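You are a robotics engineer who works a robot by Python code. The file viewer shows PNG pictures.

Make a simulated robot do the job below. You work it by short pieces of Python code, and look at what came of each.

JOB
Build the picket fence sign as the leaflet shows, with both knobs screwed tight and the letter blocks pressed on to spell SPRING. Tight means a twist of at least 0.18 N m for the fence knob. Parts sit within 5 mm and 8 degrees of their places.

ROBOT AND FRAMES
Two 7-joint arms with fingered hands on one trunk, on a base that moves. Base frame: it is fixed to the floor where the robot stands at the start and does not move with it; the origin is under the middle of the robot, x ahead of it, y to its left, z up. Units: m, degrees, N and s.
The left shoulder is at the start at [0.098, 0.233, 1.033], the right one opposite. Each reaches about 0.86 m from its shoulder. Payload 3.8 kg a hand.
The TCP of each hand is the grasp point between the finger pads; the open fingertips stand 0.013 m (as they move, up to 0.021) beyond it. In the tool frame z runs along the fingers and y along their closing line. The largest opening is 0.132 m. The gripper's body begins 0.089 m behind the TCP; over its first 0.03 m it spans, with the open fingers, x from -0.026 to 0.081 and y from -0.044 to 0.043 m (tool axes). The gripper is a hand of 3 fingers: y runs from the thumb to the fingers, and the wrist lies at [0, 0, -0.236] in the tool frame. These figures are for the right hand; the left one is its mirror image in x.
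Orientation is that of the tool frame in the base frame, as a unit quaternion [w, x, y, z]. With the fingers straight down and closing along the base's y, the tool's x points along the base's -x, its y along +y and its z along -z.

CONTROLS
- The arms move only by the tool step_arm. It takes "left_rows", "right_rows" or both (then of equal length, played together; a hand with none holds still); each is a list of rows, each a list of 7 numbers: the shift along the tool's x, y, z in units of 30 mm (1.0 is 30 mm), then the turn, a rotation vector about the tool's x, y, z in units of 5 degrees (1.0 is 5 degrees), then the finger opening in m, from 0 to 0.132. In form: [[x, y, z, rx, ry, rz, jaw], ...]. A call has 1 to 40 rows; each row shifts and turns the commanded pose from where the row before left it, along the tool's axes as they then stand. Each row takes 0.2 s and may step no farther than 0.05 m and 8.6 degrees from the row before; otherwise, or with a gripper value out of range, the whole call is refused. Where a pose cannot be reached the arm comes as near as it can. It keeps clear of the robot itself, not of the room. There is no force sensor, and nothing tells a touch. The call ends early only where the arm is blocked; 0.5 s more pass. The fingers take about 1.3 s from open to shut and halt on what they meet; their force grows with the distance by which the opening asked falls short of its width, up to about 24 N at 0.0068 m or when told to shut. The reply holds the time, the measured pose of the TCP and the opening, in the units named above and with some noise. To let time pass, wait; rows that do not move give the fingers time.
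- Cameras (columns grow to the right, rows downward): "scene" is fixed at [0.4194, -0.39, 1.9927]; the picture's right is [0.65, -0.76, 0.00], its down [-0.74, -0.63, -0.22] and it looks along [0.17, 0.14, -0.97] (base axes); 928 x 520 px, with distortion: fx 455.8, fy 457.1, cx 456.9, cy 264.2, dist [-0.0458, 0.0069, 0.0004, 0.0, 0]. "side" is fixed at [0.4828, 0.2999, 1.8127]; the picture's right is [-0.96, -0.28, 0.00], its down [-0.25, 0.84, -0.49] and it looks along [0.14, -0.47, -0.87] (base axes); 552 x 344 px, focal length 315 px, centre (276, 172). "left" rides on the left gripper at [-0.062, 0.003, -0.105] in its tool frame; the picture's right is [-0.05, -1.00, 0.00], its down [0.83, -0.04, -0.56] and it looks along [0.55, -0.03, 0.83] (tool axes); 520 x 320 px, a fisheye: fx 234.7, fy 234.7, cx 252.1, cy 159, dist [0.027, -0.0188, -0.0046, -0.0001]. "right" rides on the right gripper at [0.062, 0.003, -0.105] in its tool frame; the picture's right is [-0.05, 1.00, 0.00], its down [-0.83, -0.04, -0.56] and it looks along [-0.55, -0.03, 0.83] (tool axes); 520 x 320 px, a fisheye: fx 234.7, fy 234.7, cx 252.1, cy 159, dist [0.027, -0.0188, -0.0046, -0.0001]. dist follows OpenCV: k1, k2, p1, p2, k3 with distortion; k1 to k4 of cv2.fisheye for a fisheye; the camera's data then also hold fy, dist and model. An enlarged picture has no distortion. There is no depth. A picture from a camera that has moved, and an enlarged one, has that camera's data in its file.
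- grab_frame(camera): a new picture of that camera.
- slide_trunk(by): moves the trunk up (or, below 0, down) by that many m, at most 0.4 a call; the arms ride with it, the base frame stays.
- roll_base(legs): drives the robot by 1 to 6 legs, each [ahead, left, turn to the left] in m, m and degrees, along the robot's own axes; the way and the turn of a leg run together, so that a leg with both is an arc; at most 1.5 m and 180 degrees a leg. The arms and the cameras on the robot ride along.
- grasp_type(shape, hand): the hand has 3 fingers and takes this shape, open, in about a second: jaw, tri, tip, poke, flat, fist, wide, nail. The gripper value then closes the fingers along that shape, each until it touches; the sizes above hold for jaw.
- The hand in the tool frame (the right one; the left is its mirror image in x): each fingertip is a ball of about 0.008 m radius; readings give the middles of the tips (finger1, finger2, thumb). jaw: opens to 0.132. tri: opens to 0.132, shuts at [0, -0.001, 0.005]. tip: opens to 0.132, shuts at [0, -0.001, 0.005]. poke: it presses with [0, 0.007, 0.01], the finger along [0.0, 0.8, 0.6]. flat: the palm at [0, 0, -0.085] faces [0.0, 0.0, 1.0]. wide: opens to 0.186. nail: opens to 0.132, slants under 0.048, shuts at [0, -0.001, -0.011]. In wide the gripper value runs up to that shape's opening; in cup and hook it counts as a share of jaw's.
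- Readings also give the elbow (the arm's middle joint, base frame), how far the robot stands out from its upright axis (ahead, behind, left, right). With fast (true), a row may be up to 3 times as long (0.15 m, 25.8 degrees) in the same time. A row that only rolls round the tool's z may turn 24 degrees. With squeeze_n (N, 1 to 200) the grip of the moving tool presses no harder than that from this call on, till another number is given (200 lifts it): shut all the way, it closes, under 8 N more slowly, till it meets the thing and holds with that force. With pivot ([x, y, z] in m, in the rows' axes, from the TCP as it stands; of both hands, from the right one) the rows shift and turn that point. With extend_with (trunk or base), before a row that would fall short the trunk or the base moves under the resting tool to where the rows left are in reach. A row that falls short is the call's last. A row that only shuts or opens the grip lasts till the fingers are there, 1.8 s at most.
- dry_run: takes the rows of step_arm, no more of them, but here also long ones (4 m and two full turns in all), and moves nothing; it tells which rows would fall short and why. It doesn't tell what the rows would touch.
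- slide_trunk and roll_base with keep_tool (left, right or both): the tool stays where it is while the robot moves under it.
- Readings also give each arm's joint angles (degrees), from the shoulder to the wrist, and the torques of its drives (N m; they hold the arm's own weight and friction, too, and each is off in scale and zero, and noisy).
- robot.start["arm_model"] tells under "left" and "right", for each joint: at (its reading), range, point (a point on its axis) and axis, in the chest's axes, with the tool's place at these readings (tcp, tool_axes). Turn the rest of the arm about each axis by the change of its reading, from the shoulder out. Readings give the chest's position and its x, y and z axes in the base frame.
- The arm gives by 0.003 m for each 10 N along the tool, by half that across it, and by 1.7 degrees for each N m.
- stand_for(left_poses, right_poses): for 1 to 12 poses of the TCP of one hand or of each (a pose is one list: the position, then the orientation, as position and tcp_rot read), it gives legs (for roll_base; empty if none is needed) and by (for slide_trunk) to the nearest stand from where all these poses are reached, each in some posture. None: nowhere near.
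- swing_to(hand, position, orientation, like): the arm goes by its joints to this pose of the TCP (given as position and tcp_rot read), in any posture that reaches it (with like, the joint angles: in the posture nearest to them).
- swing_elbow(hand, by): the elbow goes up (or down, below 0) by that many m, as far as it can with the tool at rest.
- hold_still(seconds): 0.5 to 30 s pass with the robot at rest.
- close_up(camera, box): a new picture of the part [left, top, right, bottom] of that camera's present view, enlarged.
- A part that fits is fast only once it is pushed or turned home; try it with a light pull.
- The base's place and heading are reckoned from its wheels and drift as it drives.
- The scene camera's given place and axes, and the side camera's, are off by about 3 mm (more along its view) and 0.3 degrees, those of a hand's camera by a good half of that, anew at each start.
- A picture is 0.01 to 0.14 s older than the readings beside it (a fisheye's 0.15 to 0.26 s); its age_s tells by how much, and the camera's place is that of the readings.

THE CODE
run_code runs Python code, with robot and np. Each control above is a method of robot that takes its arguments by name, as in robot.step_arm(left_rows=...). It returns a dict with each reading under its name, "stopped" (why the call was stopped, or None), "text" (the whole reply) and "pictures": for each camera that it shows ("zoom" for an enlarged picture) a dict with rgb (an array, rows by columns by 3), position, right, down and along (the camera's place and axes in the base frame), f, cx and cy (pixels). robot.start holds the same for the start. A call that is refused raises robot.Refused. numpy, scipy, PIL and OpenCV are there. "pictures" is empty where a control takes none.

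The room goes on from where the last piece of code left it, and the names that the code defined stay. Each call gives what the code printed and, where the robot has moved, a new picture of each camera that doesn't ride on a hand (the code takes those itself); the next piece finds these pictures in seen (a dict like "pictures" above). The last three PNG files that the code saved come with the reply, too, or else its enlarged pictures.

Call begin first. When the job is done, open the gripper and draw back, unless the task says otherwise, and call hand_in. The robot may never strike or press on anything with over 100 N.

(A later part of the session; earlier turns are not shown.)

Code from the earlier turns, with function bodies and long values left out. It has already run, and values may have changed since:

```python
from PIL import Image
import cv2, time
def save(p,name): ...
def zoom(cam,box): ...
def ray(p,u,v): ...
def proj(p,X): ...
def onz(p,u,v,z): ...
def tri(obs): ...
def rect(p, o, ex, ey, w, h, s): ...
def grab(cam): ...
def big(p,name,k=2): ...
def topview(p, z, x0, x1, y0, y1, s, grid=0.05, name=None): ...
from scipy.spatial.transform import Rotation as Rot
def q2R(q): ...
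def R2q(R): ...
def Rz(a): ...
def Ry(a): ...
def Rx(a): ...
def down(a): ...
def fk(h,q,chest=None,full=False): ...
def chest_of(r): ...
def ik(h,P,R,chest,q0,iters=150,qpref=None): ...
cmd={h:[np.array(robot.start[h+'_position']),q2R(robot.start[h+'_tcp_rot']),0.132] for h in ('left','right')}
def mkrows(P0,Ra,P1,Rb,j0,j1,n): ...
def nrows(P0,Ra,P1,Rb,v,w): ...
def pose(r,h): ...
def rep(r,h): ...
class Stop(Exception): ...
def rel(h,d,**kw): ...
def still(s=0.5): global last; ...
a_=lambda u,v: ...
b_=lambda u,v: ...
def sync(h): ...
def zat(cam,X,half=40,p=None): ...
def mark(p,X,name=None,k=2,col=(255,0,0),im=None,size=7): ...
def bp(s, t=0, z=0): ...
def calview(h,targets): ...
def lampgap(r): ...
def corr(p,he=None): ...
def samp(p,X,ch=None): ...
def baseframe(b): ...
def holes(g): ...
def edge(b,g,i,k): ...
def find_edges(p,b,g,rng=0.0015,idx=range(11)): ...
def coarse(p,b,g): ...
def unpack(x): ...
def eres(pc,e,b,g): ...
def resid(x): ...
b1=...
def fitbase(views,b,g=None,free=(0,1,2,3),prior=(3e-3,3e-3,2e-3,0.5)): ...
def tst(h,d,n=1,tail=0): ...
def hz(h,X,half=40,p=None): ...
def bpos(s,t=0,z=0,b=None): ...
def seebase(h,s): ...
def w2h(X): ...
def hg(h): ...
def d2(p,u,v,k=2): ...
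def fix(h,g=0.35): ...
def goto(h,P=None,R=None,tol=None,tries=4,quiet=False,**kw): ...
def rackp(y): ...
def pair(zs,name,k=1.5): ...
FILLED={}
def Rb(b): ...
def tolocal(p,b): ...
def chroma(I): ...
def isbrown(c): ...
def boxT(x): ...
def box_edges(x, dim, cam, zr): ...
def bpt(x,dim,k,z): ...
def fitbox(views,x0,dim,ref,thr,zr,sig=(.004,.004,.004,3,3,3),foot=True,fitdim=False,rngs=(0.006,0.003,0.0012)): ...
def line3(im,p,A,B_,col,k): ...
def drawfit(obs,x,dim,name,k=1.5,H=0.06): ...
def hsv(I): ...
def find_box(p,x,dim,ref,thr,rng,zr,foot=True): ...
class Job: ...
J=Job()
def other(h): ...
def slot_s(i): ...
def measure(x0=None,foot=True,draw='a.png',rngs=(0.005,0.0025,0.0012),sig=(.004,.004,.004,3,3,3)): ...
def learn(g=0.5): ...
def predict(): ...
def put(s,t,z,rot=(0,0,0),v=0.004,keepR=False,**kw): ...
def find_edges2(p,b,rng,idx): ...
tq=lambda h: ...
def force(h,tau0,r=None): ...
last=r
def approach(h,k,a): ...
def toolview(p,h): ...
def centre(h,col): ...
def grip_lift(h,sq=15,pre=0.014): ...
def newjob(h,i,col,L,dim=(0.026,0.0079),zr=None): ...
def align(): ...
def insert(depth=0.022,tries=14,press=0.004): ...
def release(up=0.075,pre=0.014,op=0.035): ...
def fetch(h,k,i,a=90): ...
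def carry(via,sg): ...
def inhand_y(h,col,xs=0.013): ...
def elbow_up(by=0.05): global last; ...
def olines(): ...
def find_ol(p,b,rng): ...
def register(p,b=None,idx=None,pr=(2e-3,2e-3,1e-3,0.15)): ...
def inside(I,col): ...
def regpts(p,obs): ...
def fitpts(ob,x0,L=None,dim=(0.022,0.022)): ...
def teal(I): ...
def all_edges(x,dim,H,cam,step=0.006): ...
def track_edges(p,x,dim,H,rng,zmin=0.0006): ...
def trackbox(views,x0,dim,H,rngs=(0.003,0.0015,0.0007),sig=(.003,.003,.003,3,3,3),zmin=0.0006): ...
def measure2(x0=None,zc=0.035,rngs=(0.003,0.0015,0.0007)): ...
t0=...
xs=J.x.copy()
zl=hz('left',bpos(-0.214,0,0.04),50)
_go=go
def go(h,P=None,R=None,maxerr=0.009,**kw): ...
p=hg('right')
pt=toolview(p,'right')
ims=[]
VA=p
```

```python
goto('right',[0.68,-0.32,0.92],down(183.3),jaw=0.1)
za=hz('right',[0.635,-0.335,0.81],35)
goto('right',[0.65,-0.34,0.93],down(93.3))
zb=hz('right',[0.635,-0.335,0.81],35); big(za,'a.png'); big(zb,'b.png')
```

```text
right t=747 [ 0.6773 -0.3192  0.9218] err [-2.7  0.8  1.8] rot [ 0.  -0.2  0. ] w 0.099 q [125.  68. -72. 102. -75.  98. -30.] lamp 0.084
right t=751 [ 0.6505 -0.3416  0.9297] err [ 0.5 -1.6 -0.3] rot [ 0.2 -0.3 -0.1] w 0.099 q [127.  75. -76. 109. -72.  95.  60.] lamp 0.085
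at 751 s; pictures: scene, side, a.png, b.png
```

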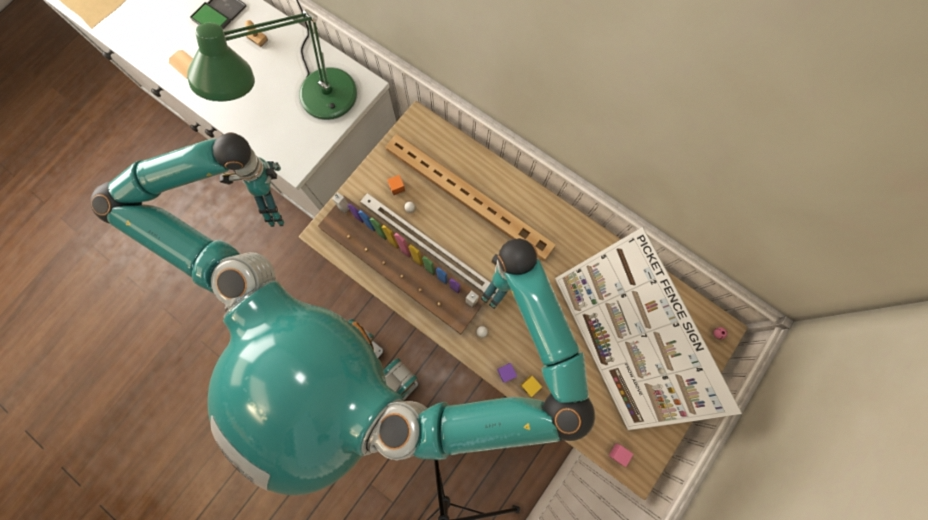

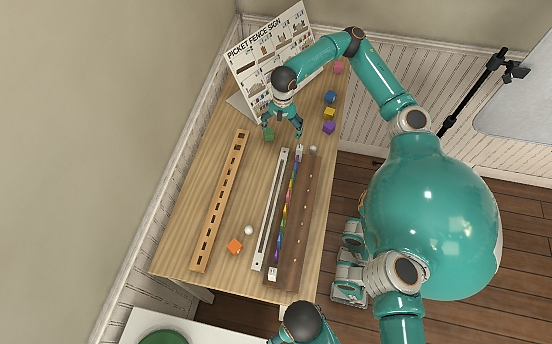

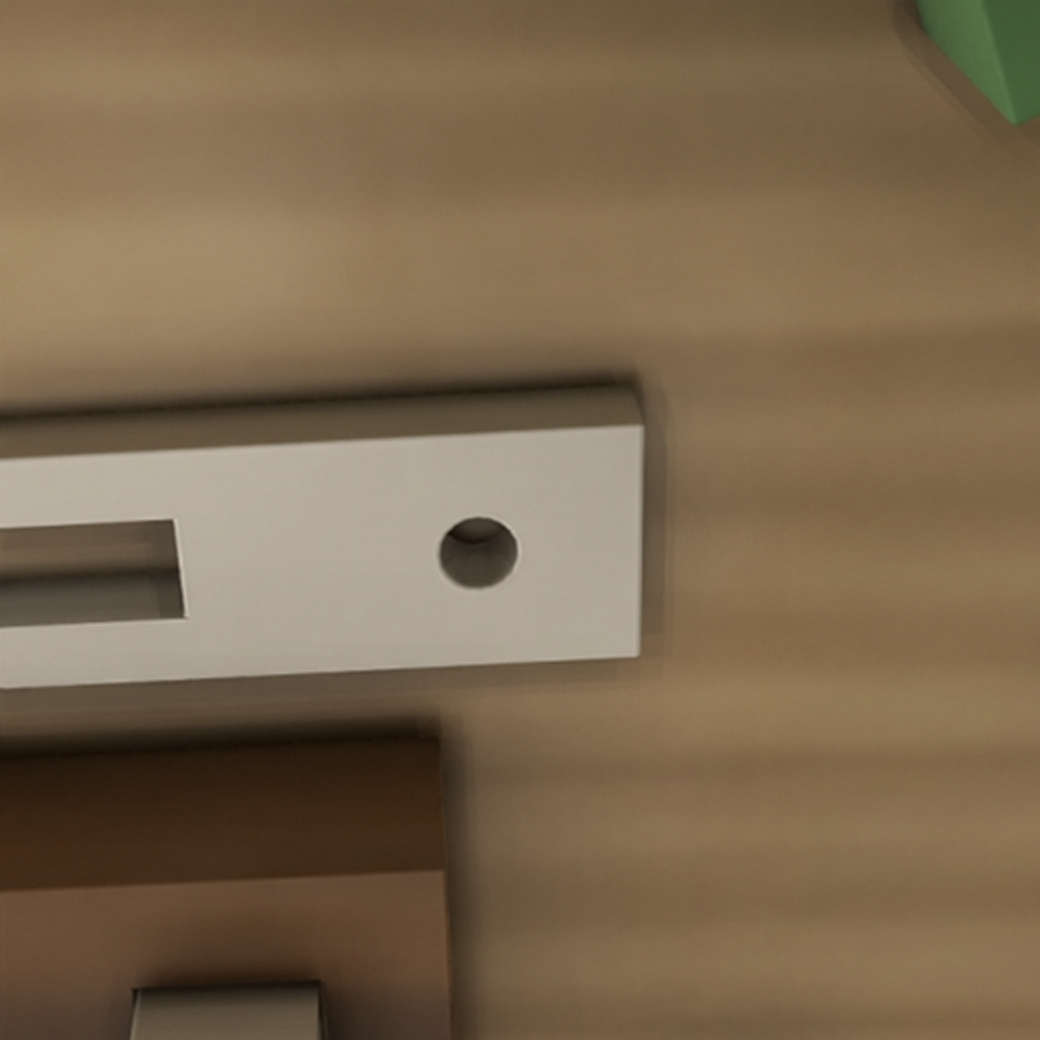

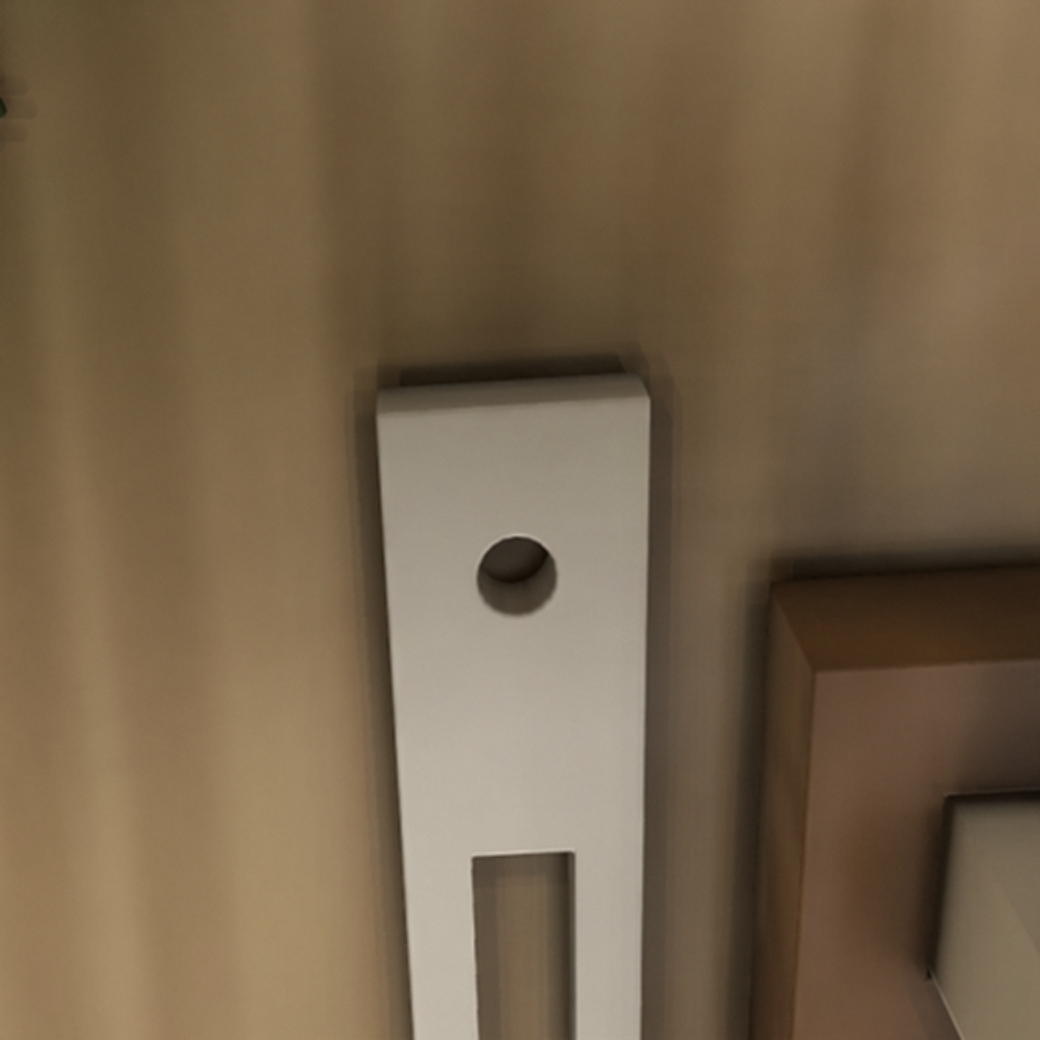

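```python
def loc(X): return Rb(b1).T@(X-b1[:3])
for n,a,b in [('back top',(643,426),(377,414)),('front top',(640,656),(650,397)),('back bot',(630,387),(380,391)),('hole',(479,552.5),(517,576)),('slot back',(174,519),(472,856)),('slot front',(187,617),(576,851)),('base top',(443,870),(816,672)),('base bot',(440,739),(773,583))]:
    X,e=tri([d2(za,*a),d2(zb,*b)]); print(n,X,loc(X),round(e[0],4))
print([loc(onz(*d2(VA,u,v),0.811)) for u,v in [(189,290),(830,258)]], loc(onz(*d2(VA,296,195),0.815)))
print([onz(*d2(zb,u,v),0.811) for u,v in [(477,576),(557,576)]])
```

```text
back top [ 0.6494 -0.3498  0.8112] [ 0.2641  0.0728 -0.0205] 0.0005
front top [ 0.6196 -0.3515  0.8111] [ 0.2641  0.043  -0.0206] 0.0004
back bot [ 0.6492 -0.3496  0.7995] [ 0.2638  0.0726 -0.0322] 0.0004
hole [ 0.6335 -0.3318  0.811 ] [ 0.2452  0.0579 -0.0207] 0.0004
slot back [ 0.6379 -0.2964  0.8111] [ 0.2101  0.0644 -0.0206] 0.0004
slot front [ 0.625  -0.2972  0.8111] [ 0.2101  0.0515 -0.0206] 0.0003
base top [ 0.6022 -0.3276  0.8308] [ 0.2392  0.0269 -0.0009] 0.0005
base bot [ 0.6023 -0.3279  0.8022] [ 0.2396  0.027  -0.0295] 0.0004
[array([-0.1828,  0.0588, -0.0207]), array([ 0.2426,  0.0564, -0.0207])] [-0.079   0.1126 -0.0167]
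[array([ 0.6384, -0.3321,  0.811 ]), array([ 0.6292, -0.3321,  0.811 ])]
at 751 s; pictures: none, as the robot has not moved
```

```python
o_,es,et=baseframe(b1)
def about(ax,a): return Rot.from_rotvec(np.array(ax)*np.radians(a)).as_matrix()
Rd=about(es,-18)@down(b1[3]+180); print(Rd)
goto('right',bpos(0.10,0.11,0.09),down(b1[3]+150),jaw=0.0)
tip=np.array([0.012,0.008,0.005])
def tipto(s,t,z): return bpos(s,t,z)-Rd@tip
goto('right',tipto(0.045,0.07,0.04),Rd)
goto('right',tipto(0.045,0.058,-0.002),Rd,tol=0.0015,v=0.01); print(last['right_fingertips'])
big(hz('right',bpos(0.045,0.058,-0.02),50),'a.png'); big(hz('left',bpos(0.0,0.058,0.1),45),'b.png'); big(zoom('side',[240,120,320,230]),'c.png')
```

```text
[[ 0.9495  0.0578 -0.3085]
 [ 0.0549 -0.9983 -0.0178]
 [-0.309  -0.     -0.9511]]
right t=754 [ 0.6777 -0.183   0.9242] err [0.6 0.8 2.5] rot [ 0.1 -0.2  0.1] w 0.018 q [129.  47. -73.  92. -76.  97.  11.] lamp 0.084
right t=756 [ 0.624  -0.123   0.8776] err [ 0.3  0.8 -2.6] rot [-0.2 -0.  -0.3] w 0.0001 q [123.  34. -71.  80. -68. 102. -16.] lamp 0.084
right t=761 [ 0.6108 -0.1239  0.8393] err [-0.9  0.6  1.1] rot [-0.  -0.   0.2] w 0.0001 q [120.  34. -72.  85. -71.  98. -15.] lamp 0.084
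[[0.0129, 0.0024, 0.0036], [-0.0119, 0.0023, 0.0035], [0.0002, -0.0046, 0.0027]]
at 763 s; pictures: scene, side, a.png, b.png, c.png
```

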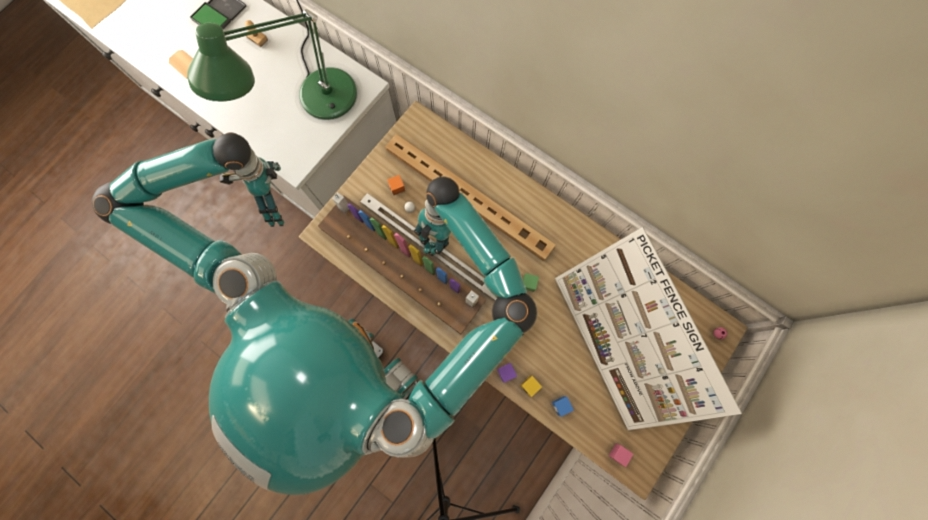

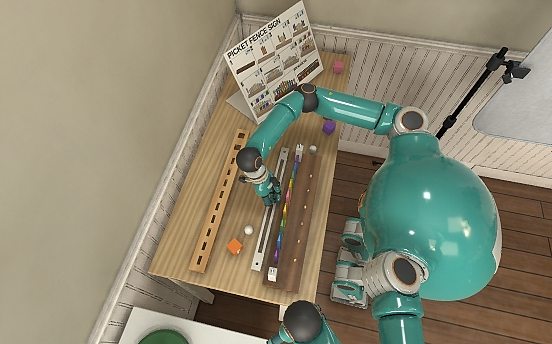

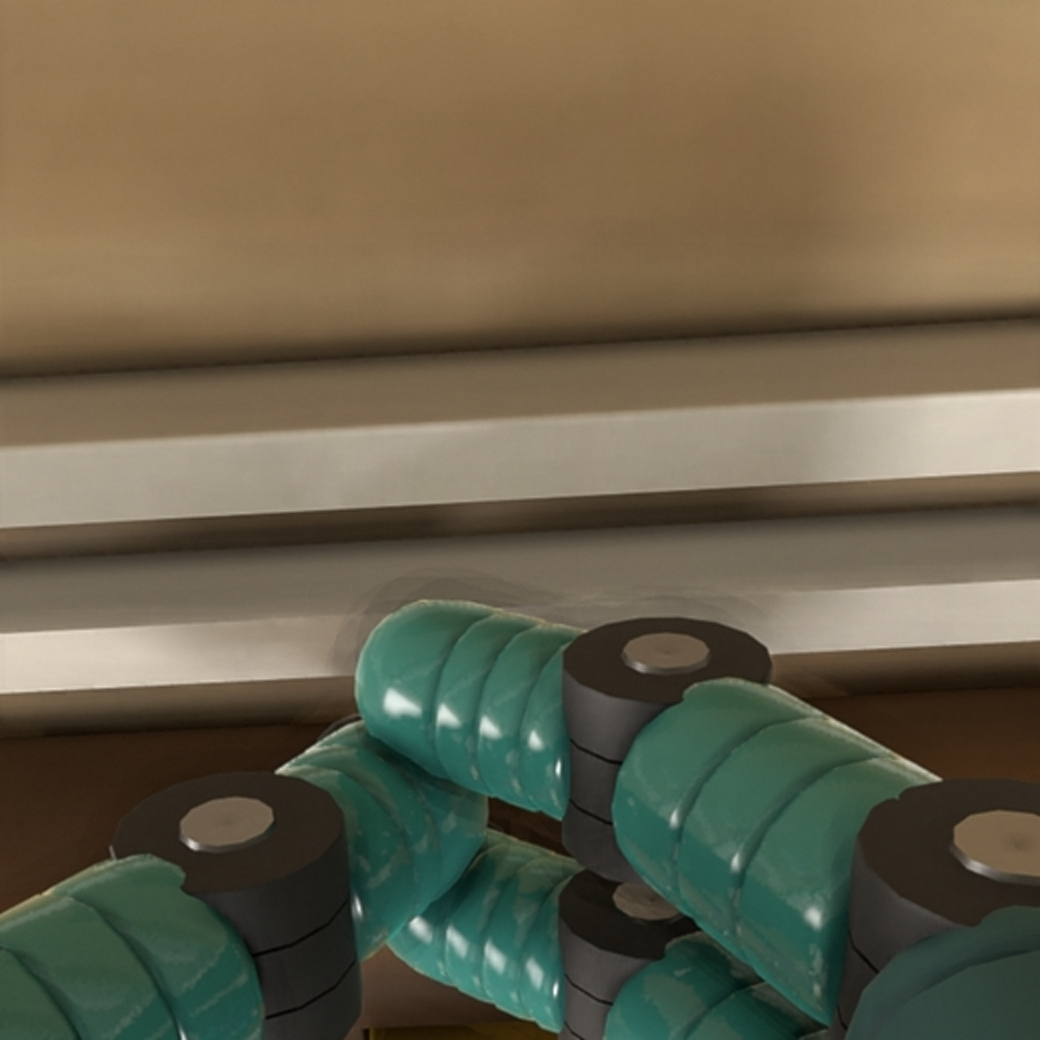

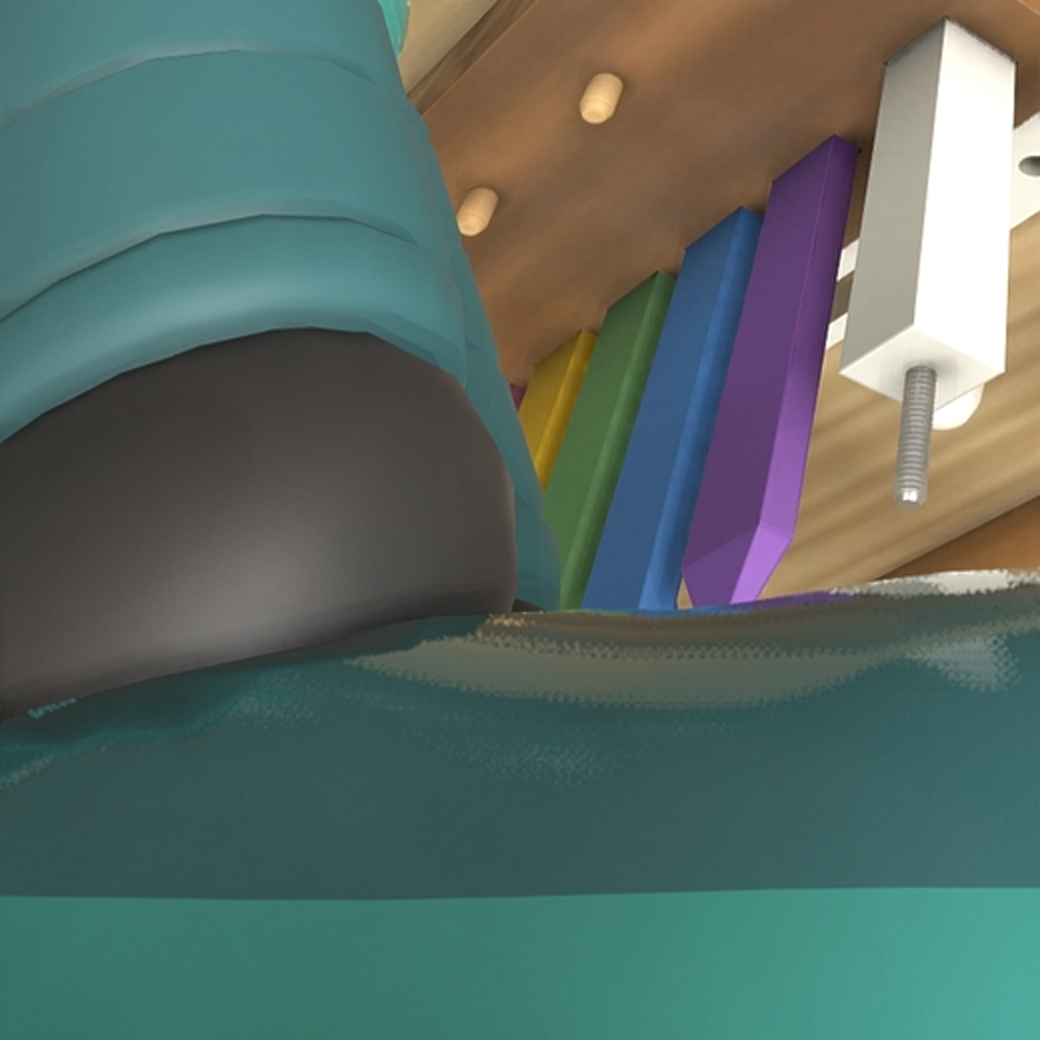

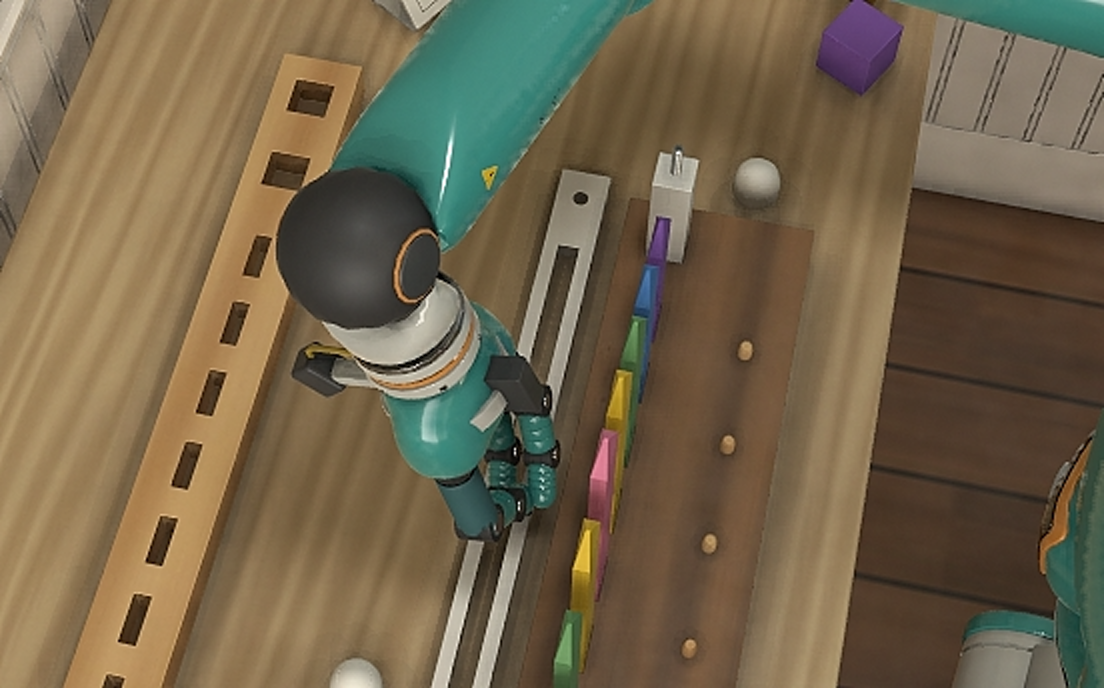

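```python
goto('right',tipto(0.045,0.0685,-0.004),Rd,quiet=True); t0=tq('right')
for z in np.arange(-0.008,-0.022,-0.0015):
    go('right',tipto(0.045,0.0685,z),quiet=True); still(); F=force('right',t0); print(round(z,4),F.round(1))
    if F[2]<-2.5: break
zc=z
go('right',tipto(0.045,0.0685+0.010,zc),v=0.002,quiet=True); still(); print(force('right',t0).round(1))
big(zoom('side',[225,130,325,290]),'c.png')
```

```text
-0.008 [-0.1  0.1 -0.1]
-0.0095 [ 0.4  0.  -0.2]
-0.011 [ 0.3  0.5 -3.1]
[-0.2  0.1 -0.5]
at 771 s; pictures: scene, side, c.png
```

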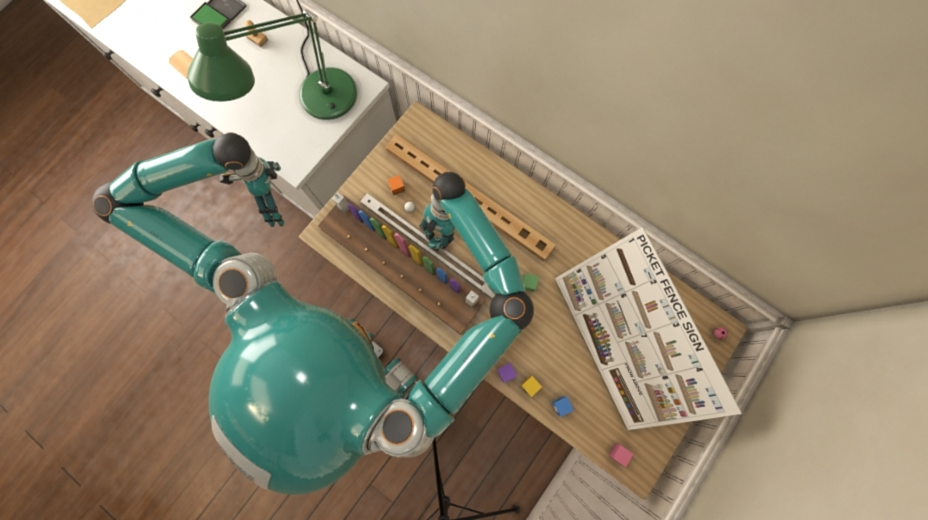

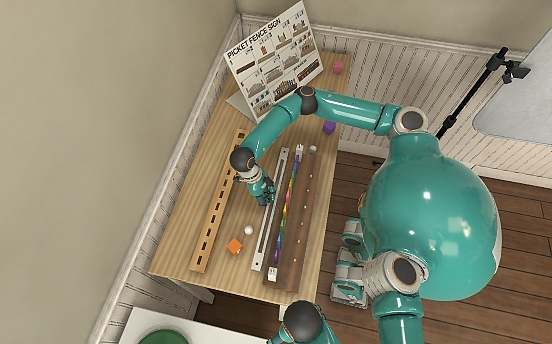

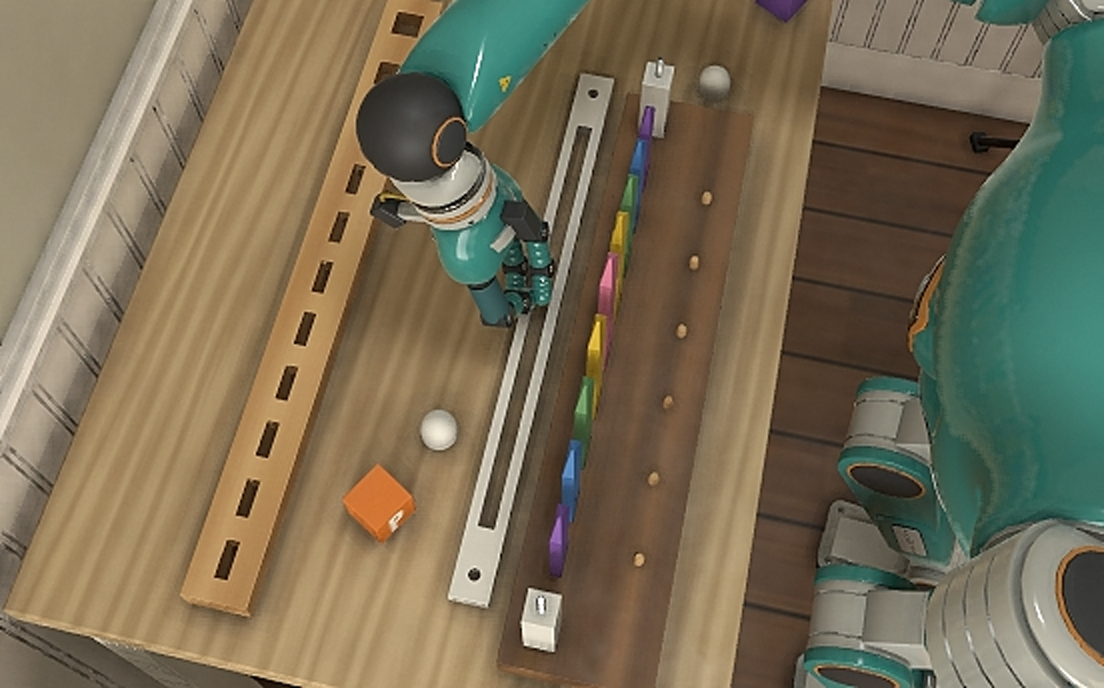

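```python
def railview(name='a.png'):
    p=tolocal(hg('right'),b1)
    im=rect(p,[-0.22,0.14,-0.0207],[1,0,0],[0,-1,0],0.52,0.13,2800).copy()
    for t in np.arange(0.02,0.14,0.01):
        v=int((0.14-t)*2800); cv2.putText(im,'%.2f'%t,(0,v+4),0,0.4,(255,0,0))
        for s in np.arange(-0.2,0.3,0.05): cv2.drawMarker(im,(int((s+.22)*2800),v),(255,0,0),cv2.MARKER_CROSS,5,1)
    Image.fromarray(im).save(name)
railview()
```

```text
at 771 s; pictures: a.png
```

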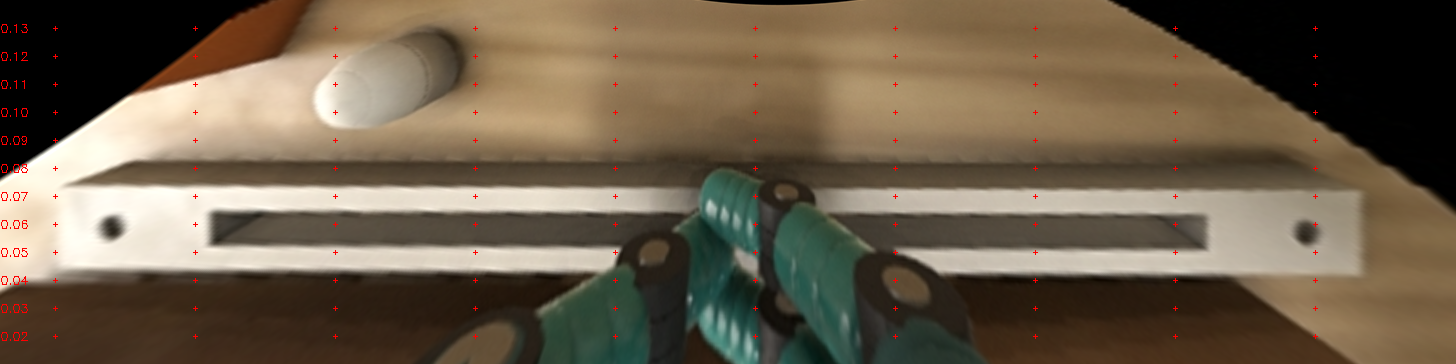

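```python
go('right',tipto(0.045,0.0785,-0.005),quiet=True); goto('right',tipto(0.045,0.067,-0.005),quiet=True); t0=tq('right')
for z in np.arange(-0.010,-0.02,-0.0012):
    go('right',tipto(0.045,0.067,z),quiet=True); still(); F=force('right',t0); print(round(z,4),F.round(1))
    if F[2]<-5.5 and z<-0.0125: break
zc=z
go('right',tipto(0.045,0.067+0.010,zc),v=0.002,quiet=True); still(); print(force('right',t0).round(1)); railview()
```

```text
-0.01 [ 0.2 -0.1  0.5]
-0.0112 [ 0.   0.4 -1.9]
-0.0124 [ 0.9 -0.3 -4.1]
-0.0136 [ 2.2  2.1 -8.3]
[ 1.7 -0.2 -3.7]
at 779 s; pictures: scene, side, a.png
```

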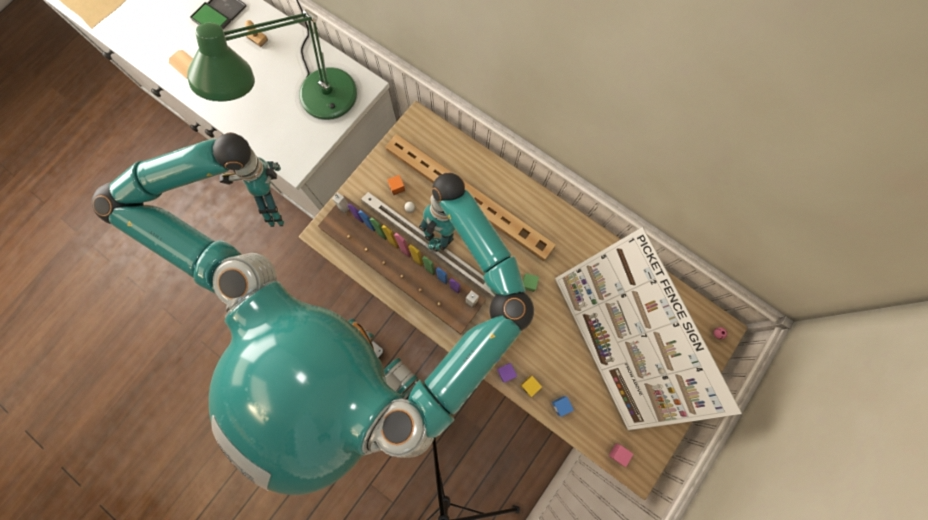

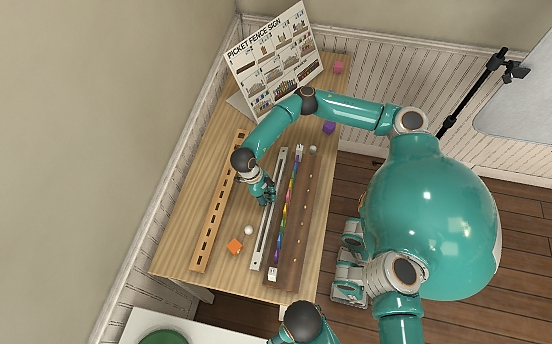

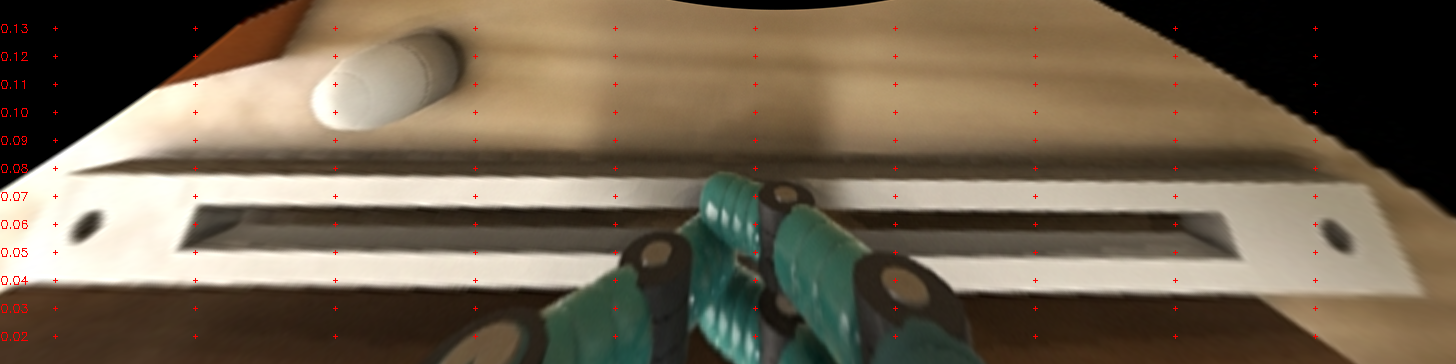

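```python
go('right',tipto(0.045,0.069,zc),v=0.002,quiet=True); still(); print(force('right',t0).round(1))
go('right',tipto(0.045,0.068,-0.002),v=0.002,quiet=True); still(); print(force('right',t0).round(1)); railview()
```

```text
[-1.1 -0.1 -3.1]
[ 0.3 -0.3 -0.3]
at 783 s; pictures: scene, side, a.png
```

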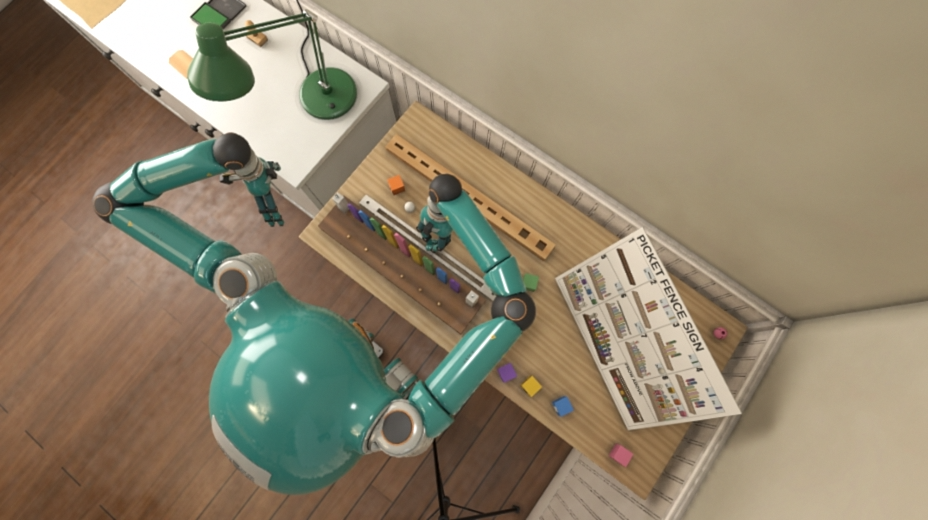

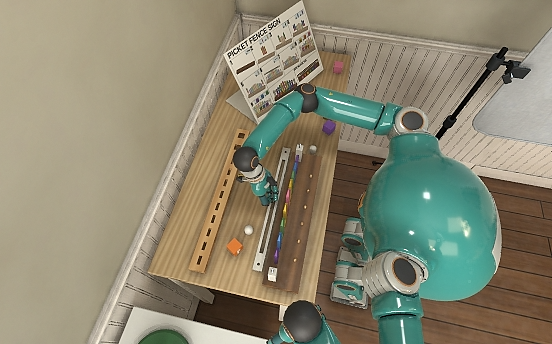

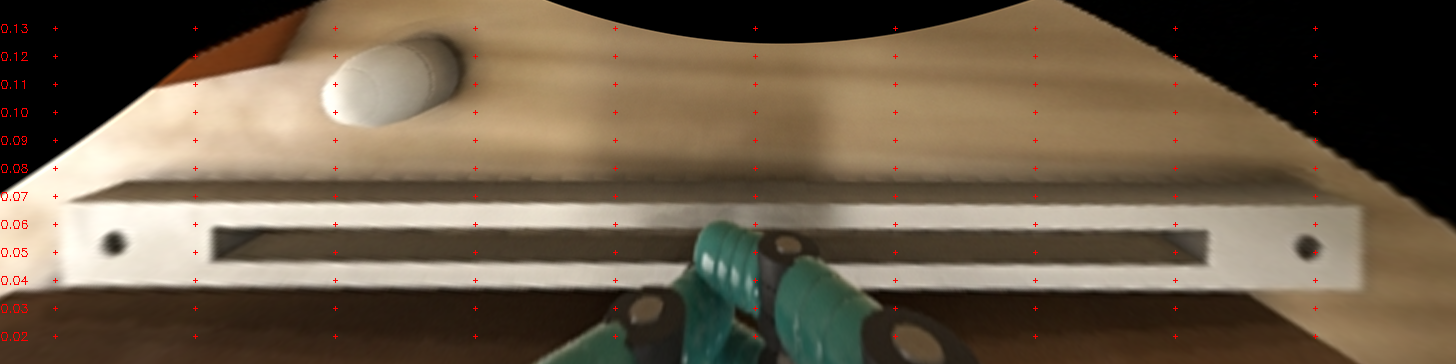

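```python
goto('right',bpos(0.045,0.10,0.05),about(es,-20)@down(b1[3]+180))
Rd=about(es,-20)@down(b1[3]+90); goto('right',bpos(0.045,0.10,0.05),Rd); print(last['right_fingertips'])
tip=np.array(last['right_fingertips'][2])
goto('right',tipto(0.045,0.06,0.015),Rd,quiet=True)
goto('right',tipto(0.045,0.0535,-0.005),Rd,tol=0.0015,v=0.006); t0=tq('right')
big(hz('right',bpos(0.045,0.053,-0.01),70),'b.png'); big(zoom('side',[240,140,320,230]),'c.png')
```

```text
right t=784 [ 0.662  -0.1301  0.8832] err [-1.9 -0.6  1.5] rot [0.1 0.2 0. ] w 0.0001 q [126.  32. -75.  67. -66. 104. -27.] lamp 0.085
right t=788 [ 0.6655 -0.1302  0.8818] err [ 1.6 -0.7  0.1] rot [ 0.1 -0.  -0.2] w 0.0001 q [132.  32. -86.  67. -57.  98.  60.] lamp 0.084
[[0.0121, 0.0008, 0.0047], [-0.0119, 0.0023, 0.0035], [0.0001, -0.0029, 0.0035]]
right t=791 [ 0.6163 -0.1318  0.8317] err [0.3 0.4 0.7] rot [ 0.1  0.3 -0.2] w 0.0001 q [130.  37. -89.  83. -58.  88.  68.] lamp 0.083
at 791 s; pictures: scene, side, b.png, c.png
```

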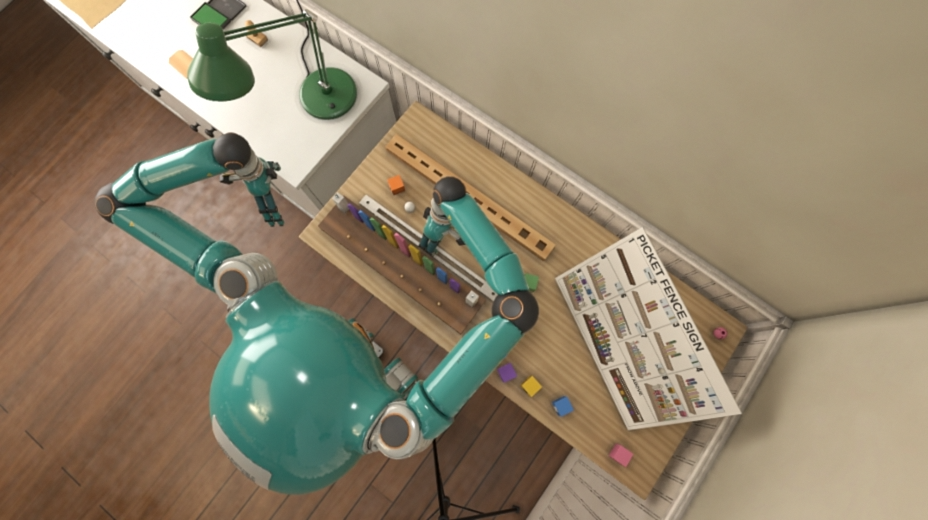

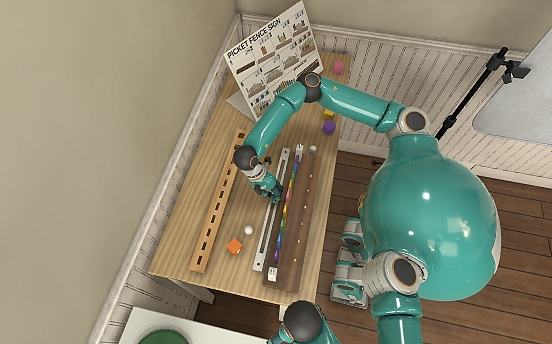

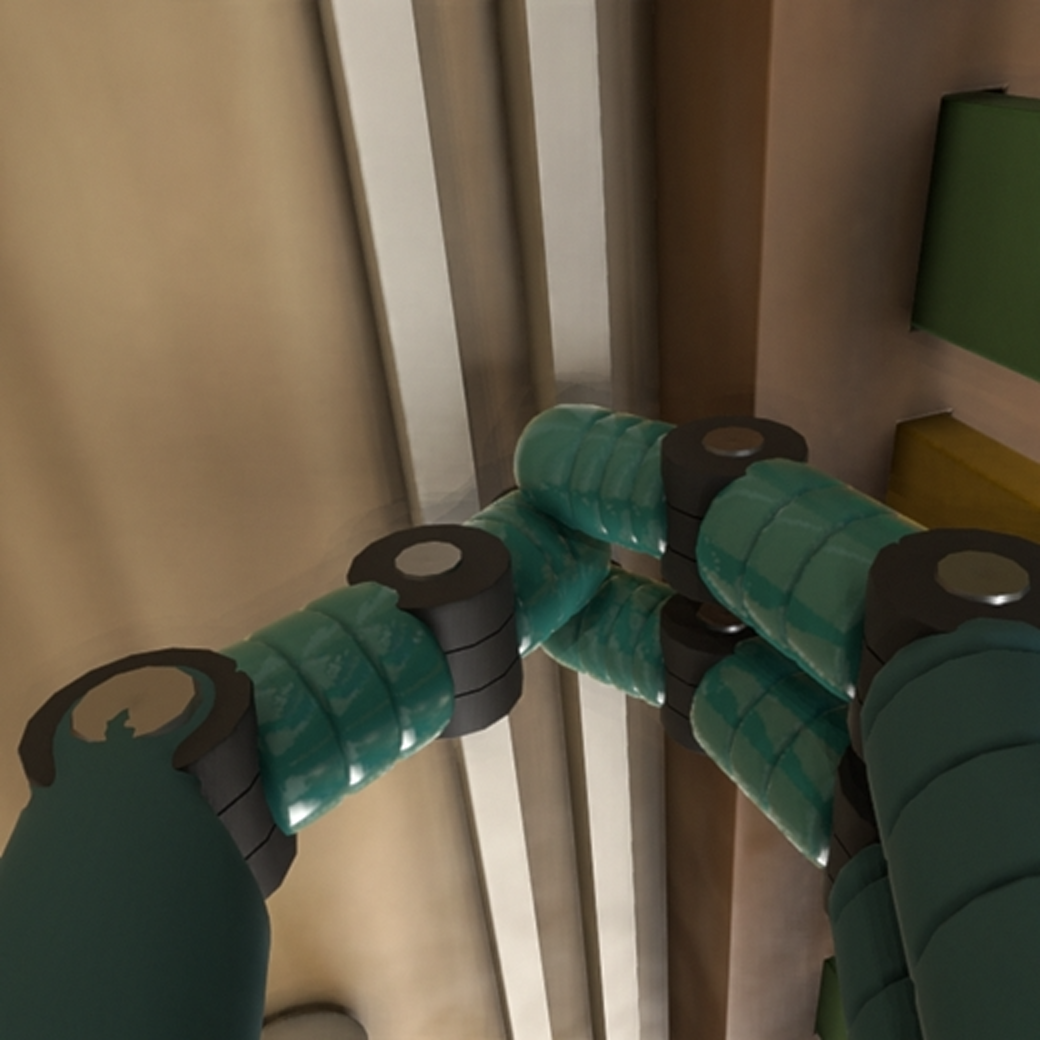

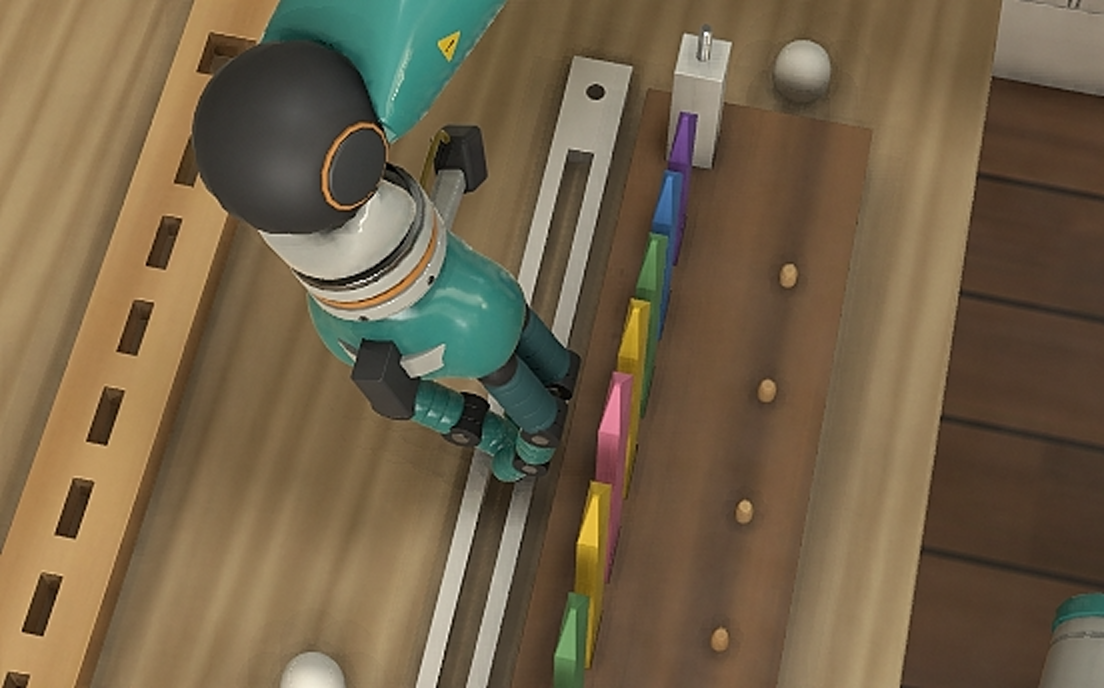

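```python
for z in np.arange(-0.009,-0.02,-0.0012):
    go('right',tipto(0.045,0.0535,z),quiet=True); still(); F=force('right',t0); print(round(z,4),F.round(1))
    if F[2]<-4.5: break
zc=z
go('right',tipto(0.045,0.0535+0.012,zc),v=0.002,quiet=True); still(); print(force('right',t0).round(1)); big(zoom('side',[225,130,325,290]),'c.png'); railview()
```

```text
-0.009 [0.1 0.1 0.6]
-0.0102 [0.1 0.2 0.4]
-0.0114 [-0.6  0.2 -1. ]
-0.0126 [-0.5 -0.4 -0.6]
-0.0138 [-0.6  0.  -2.8]
-0.015 [-1.   1.7 -5.3]
[ 1.9  0.6 -7. ]
at 799 s; pictures: scene, side, c.png, a.png
```

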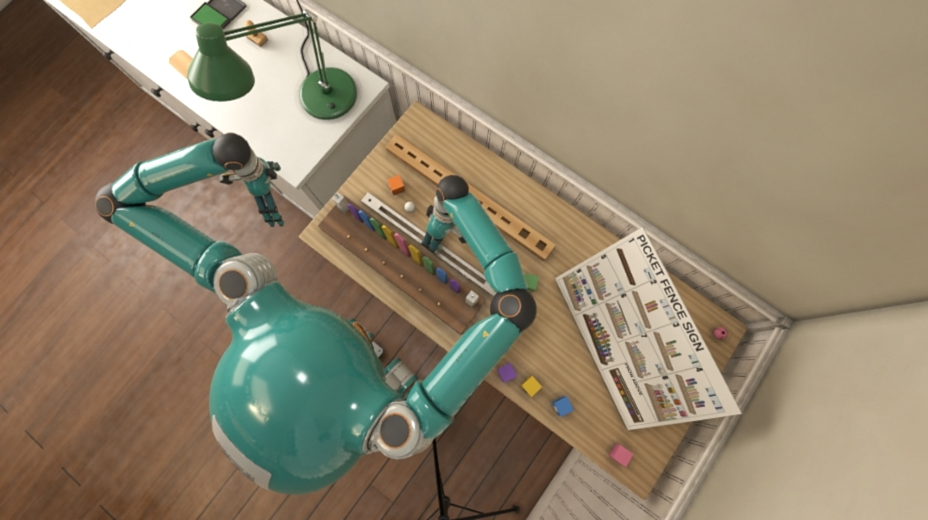

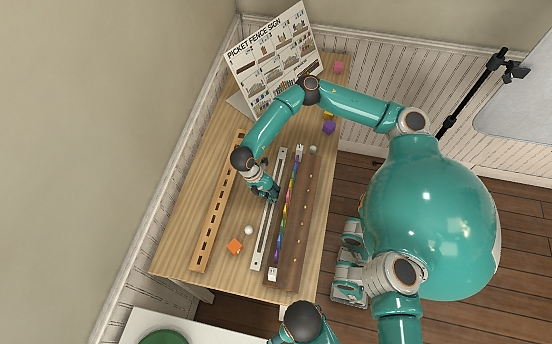

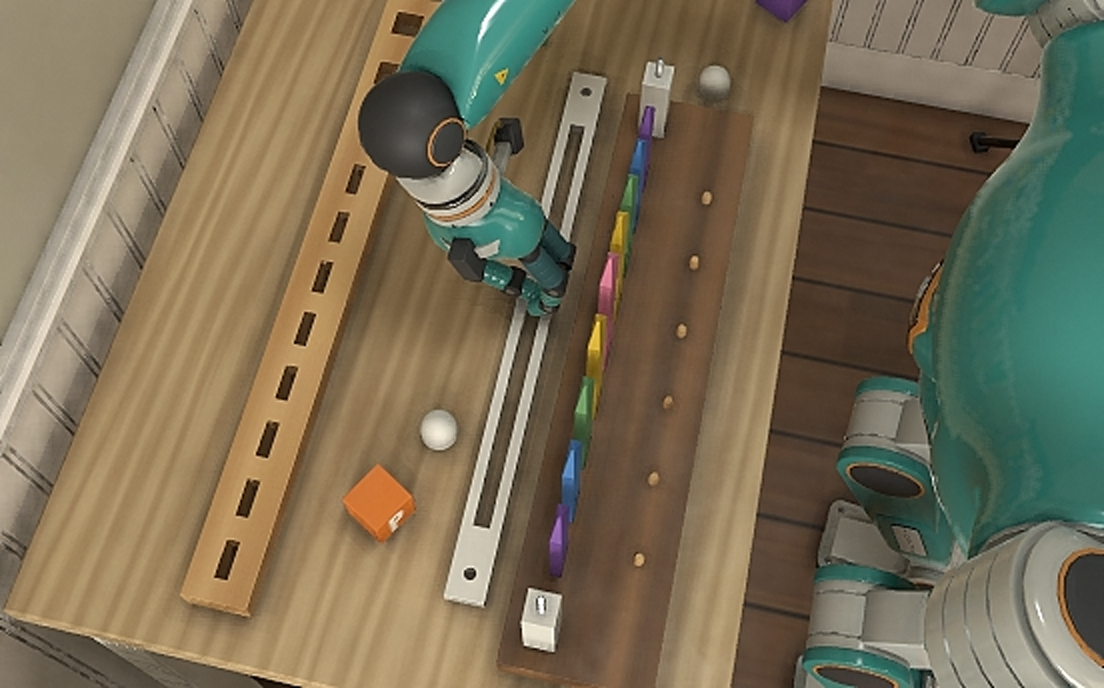

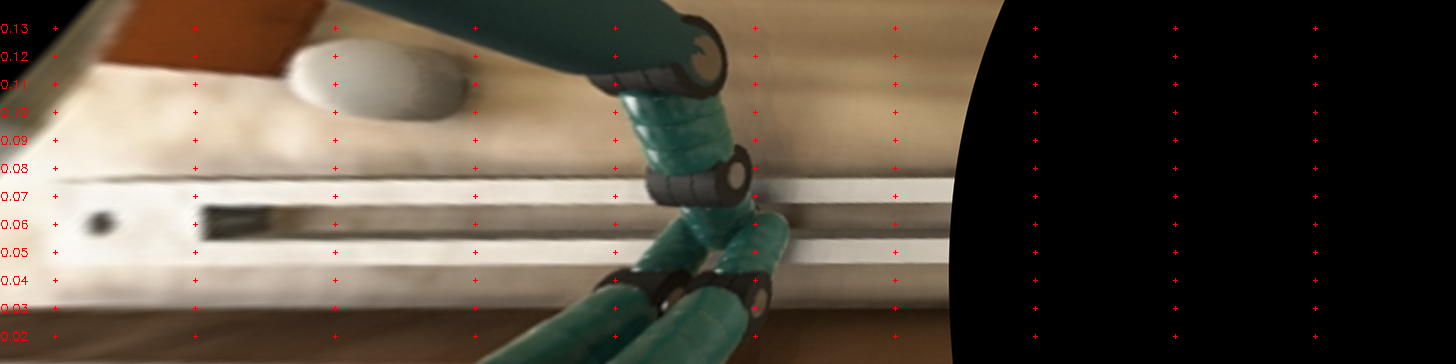

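```python
go('right',tipto(0.045,0.0655+0.0175,zc),Rz(1.0)@Rd,v=0.002,quiet=True); still(); print(force('right',t0).round(1))
rel('right',[0,0,0.03],v=0.004,quiet=True); still(); fix('right')
goto('right',bpos(0.03,0.11,0.07),down(b1[3]+150),jaw=0.06)
goto('right',bpos(0.03,0.115,0.09),down(b1[3]+180)); railview(); big(zoom('side',[225,130,325,290]),'c.png')
```

```text
[ 0.3 -0.4 -4.2]
right t=807 [ 0.6727 -0.1132  0.9028] err [-0.3  0.7  1.1] rot [-0.  -0.1 -0. ] w 0.059 q [135.  37. -82.  84. -73.  90.  13.] lamp 0.085
right t=809 [ 0.6791 -0.1135  0.9213] err [ 1.1  0.2 -0.4] rot [ 0.  -0.1  0.1] w 0.059 q [135.  36. -78.  81. -74.  94. -19.] lamp 0.085
at 809 s; pictures: scene, side, a.png, c.png
```

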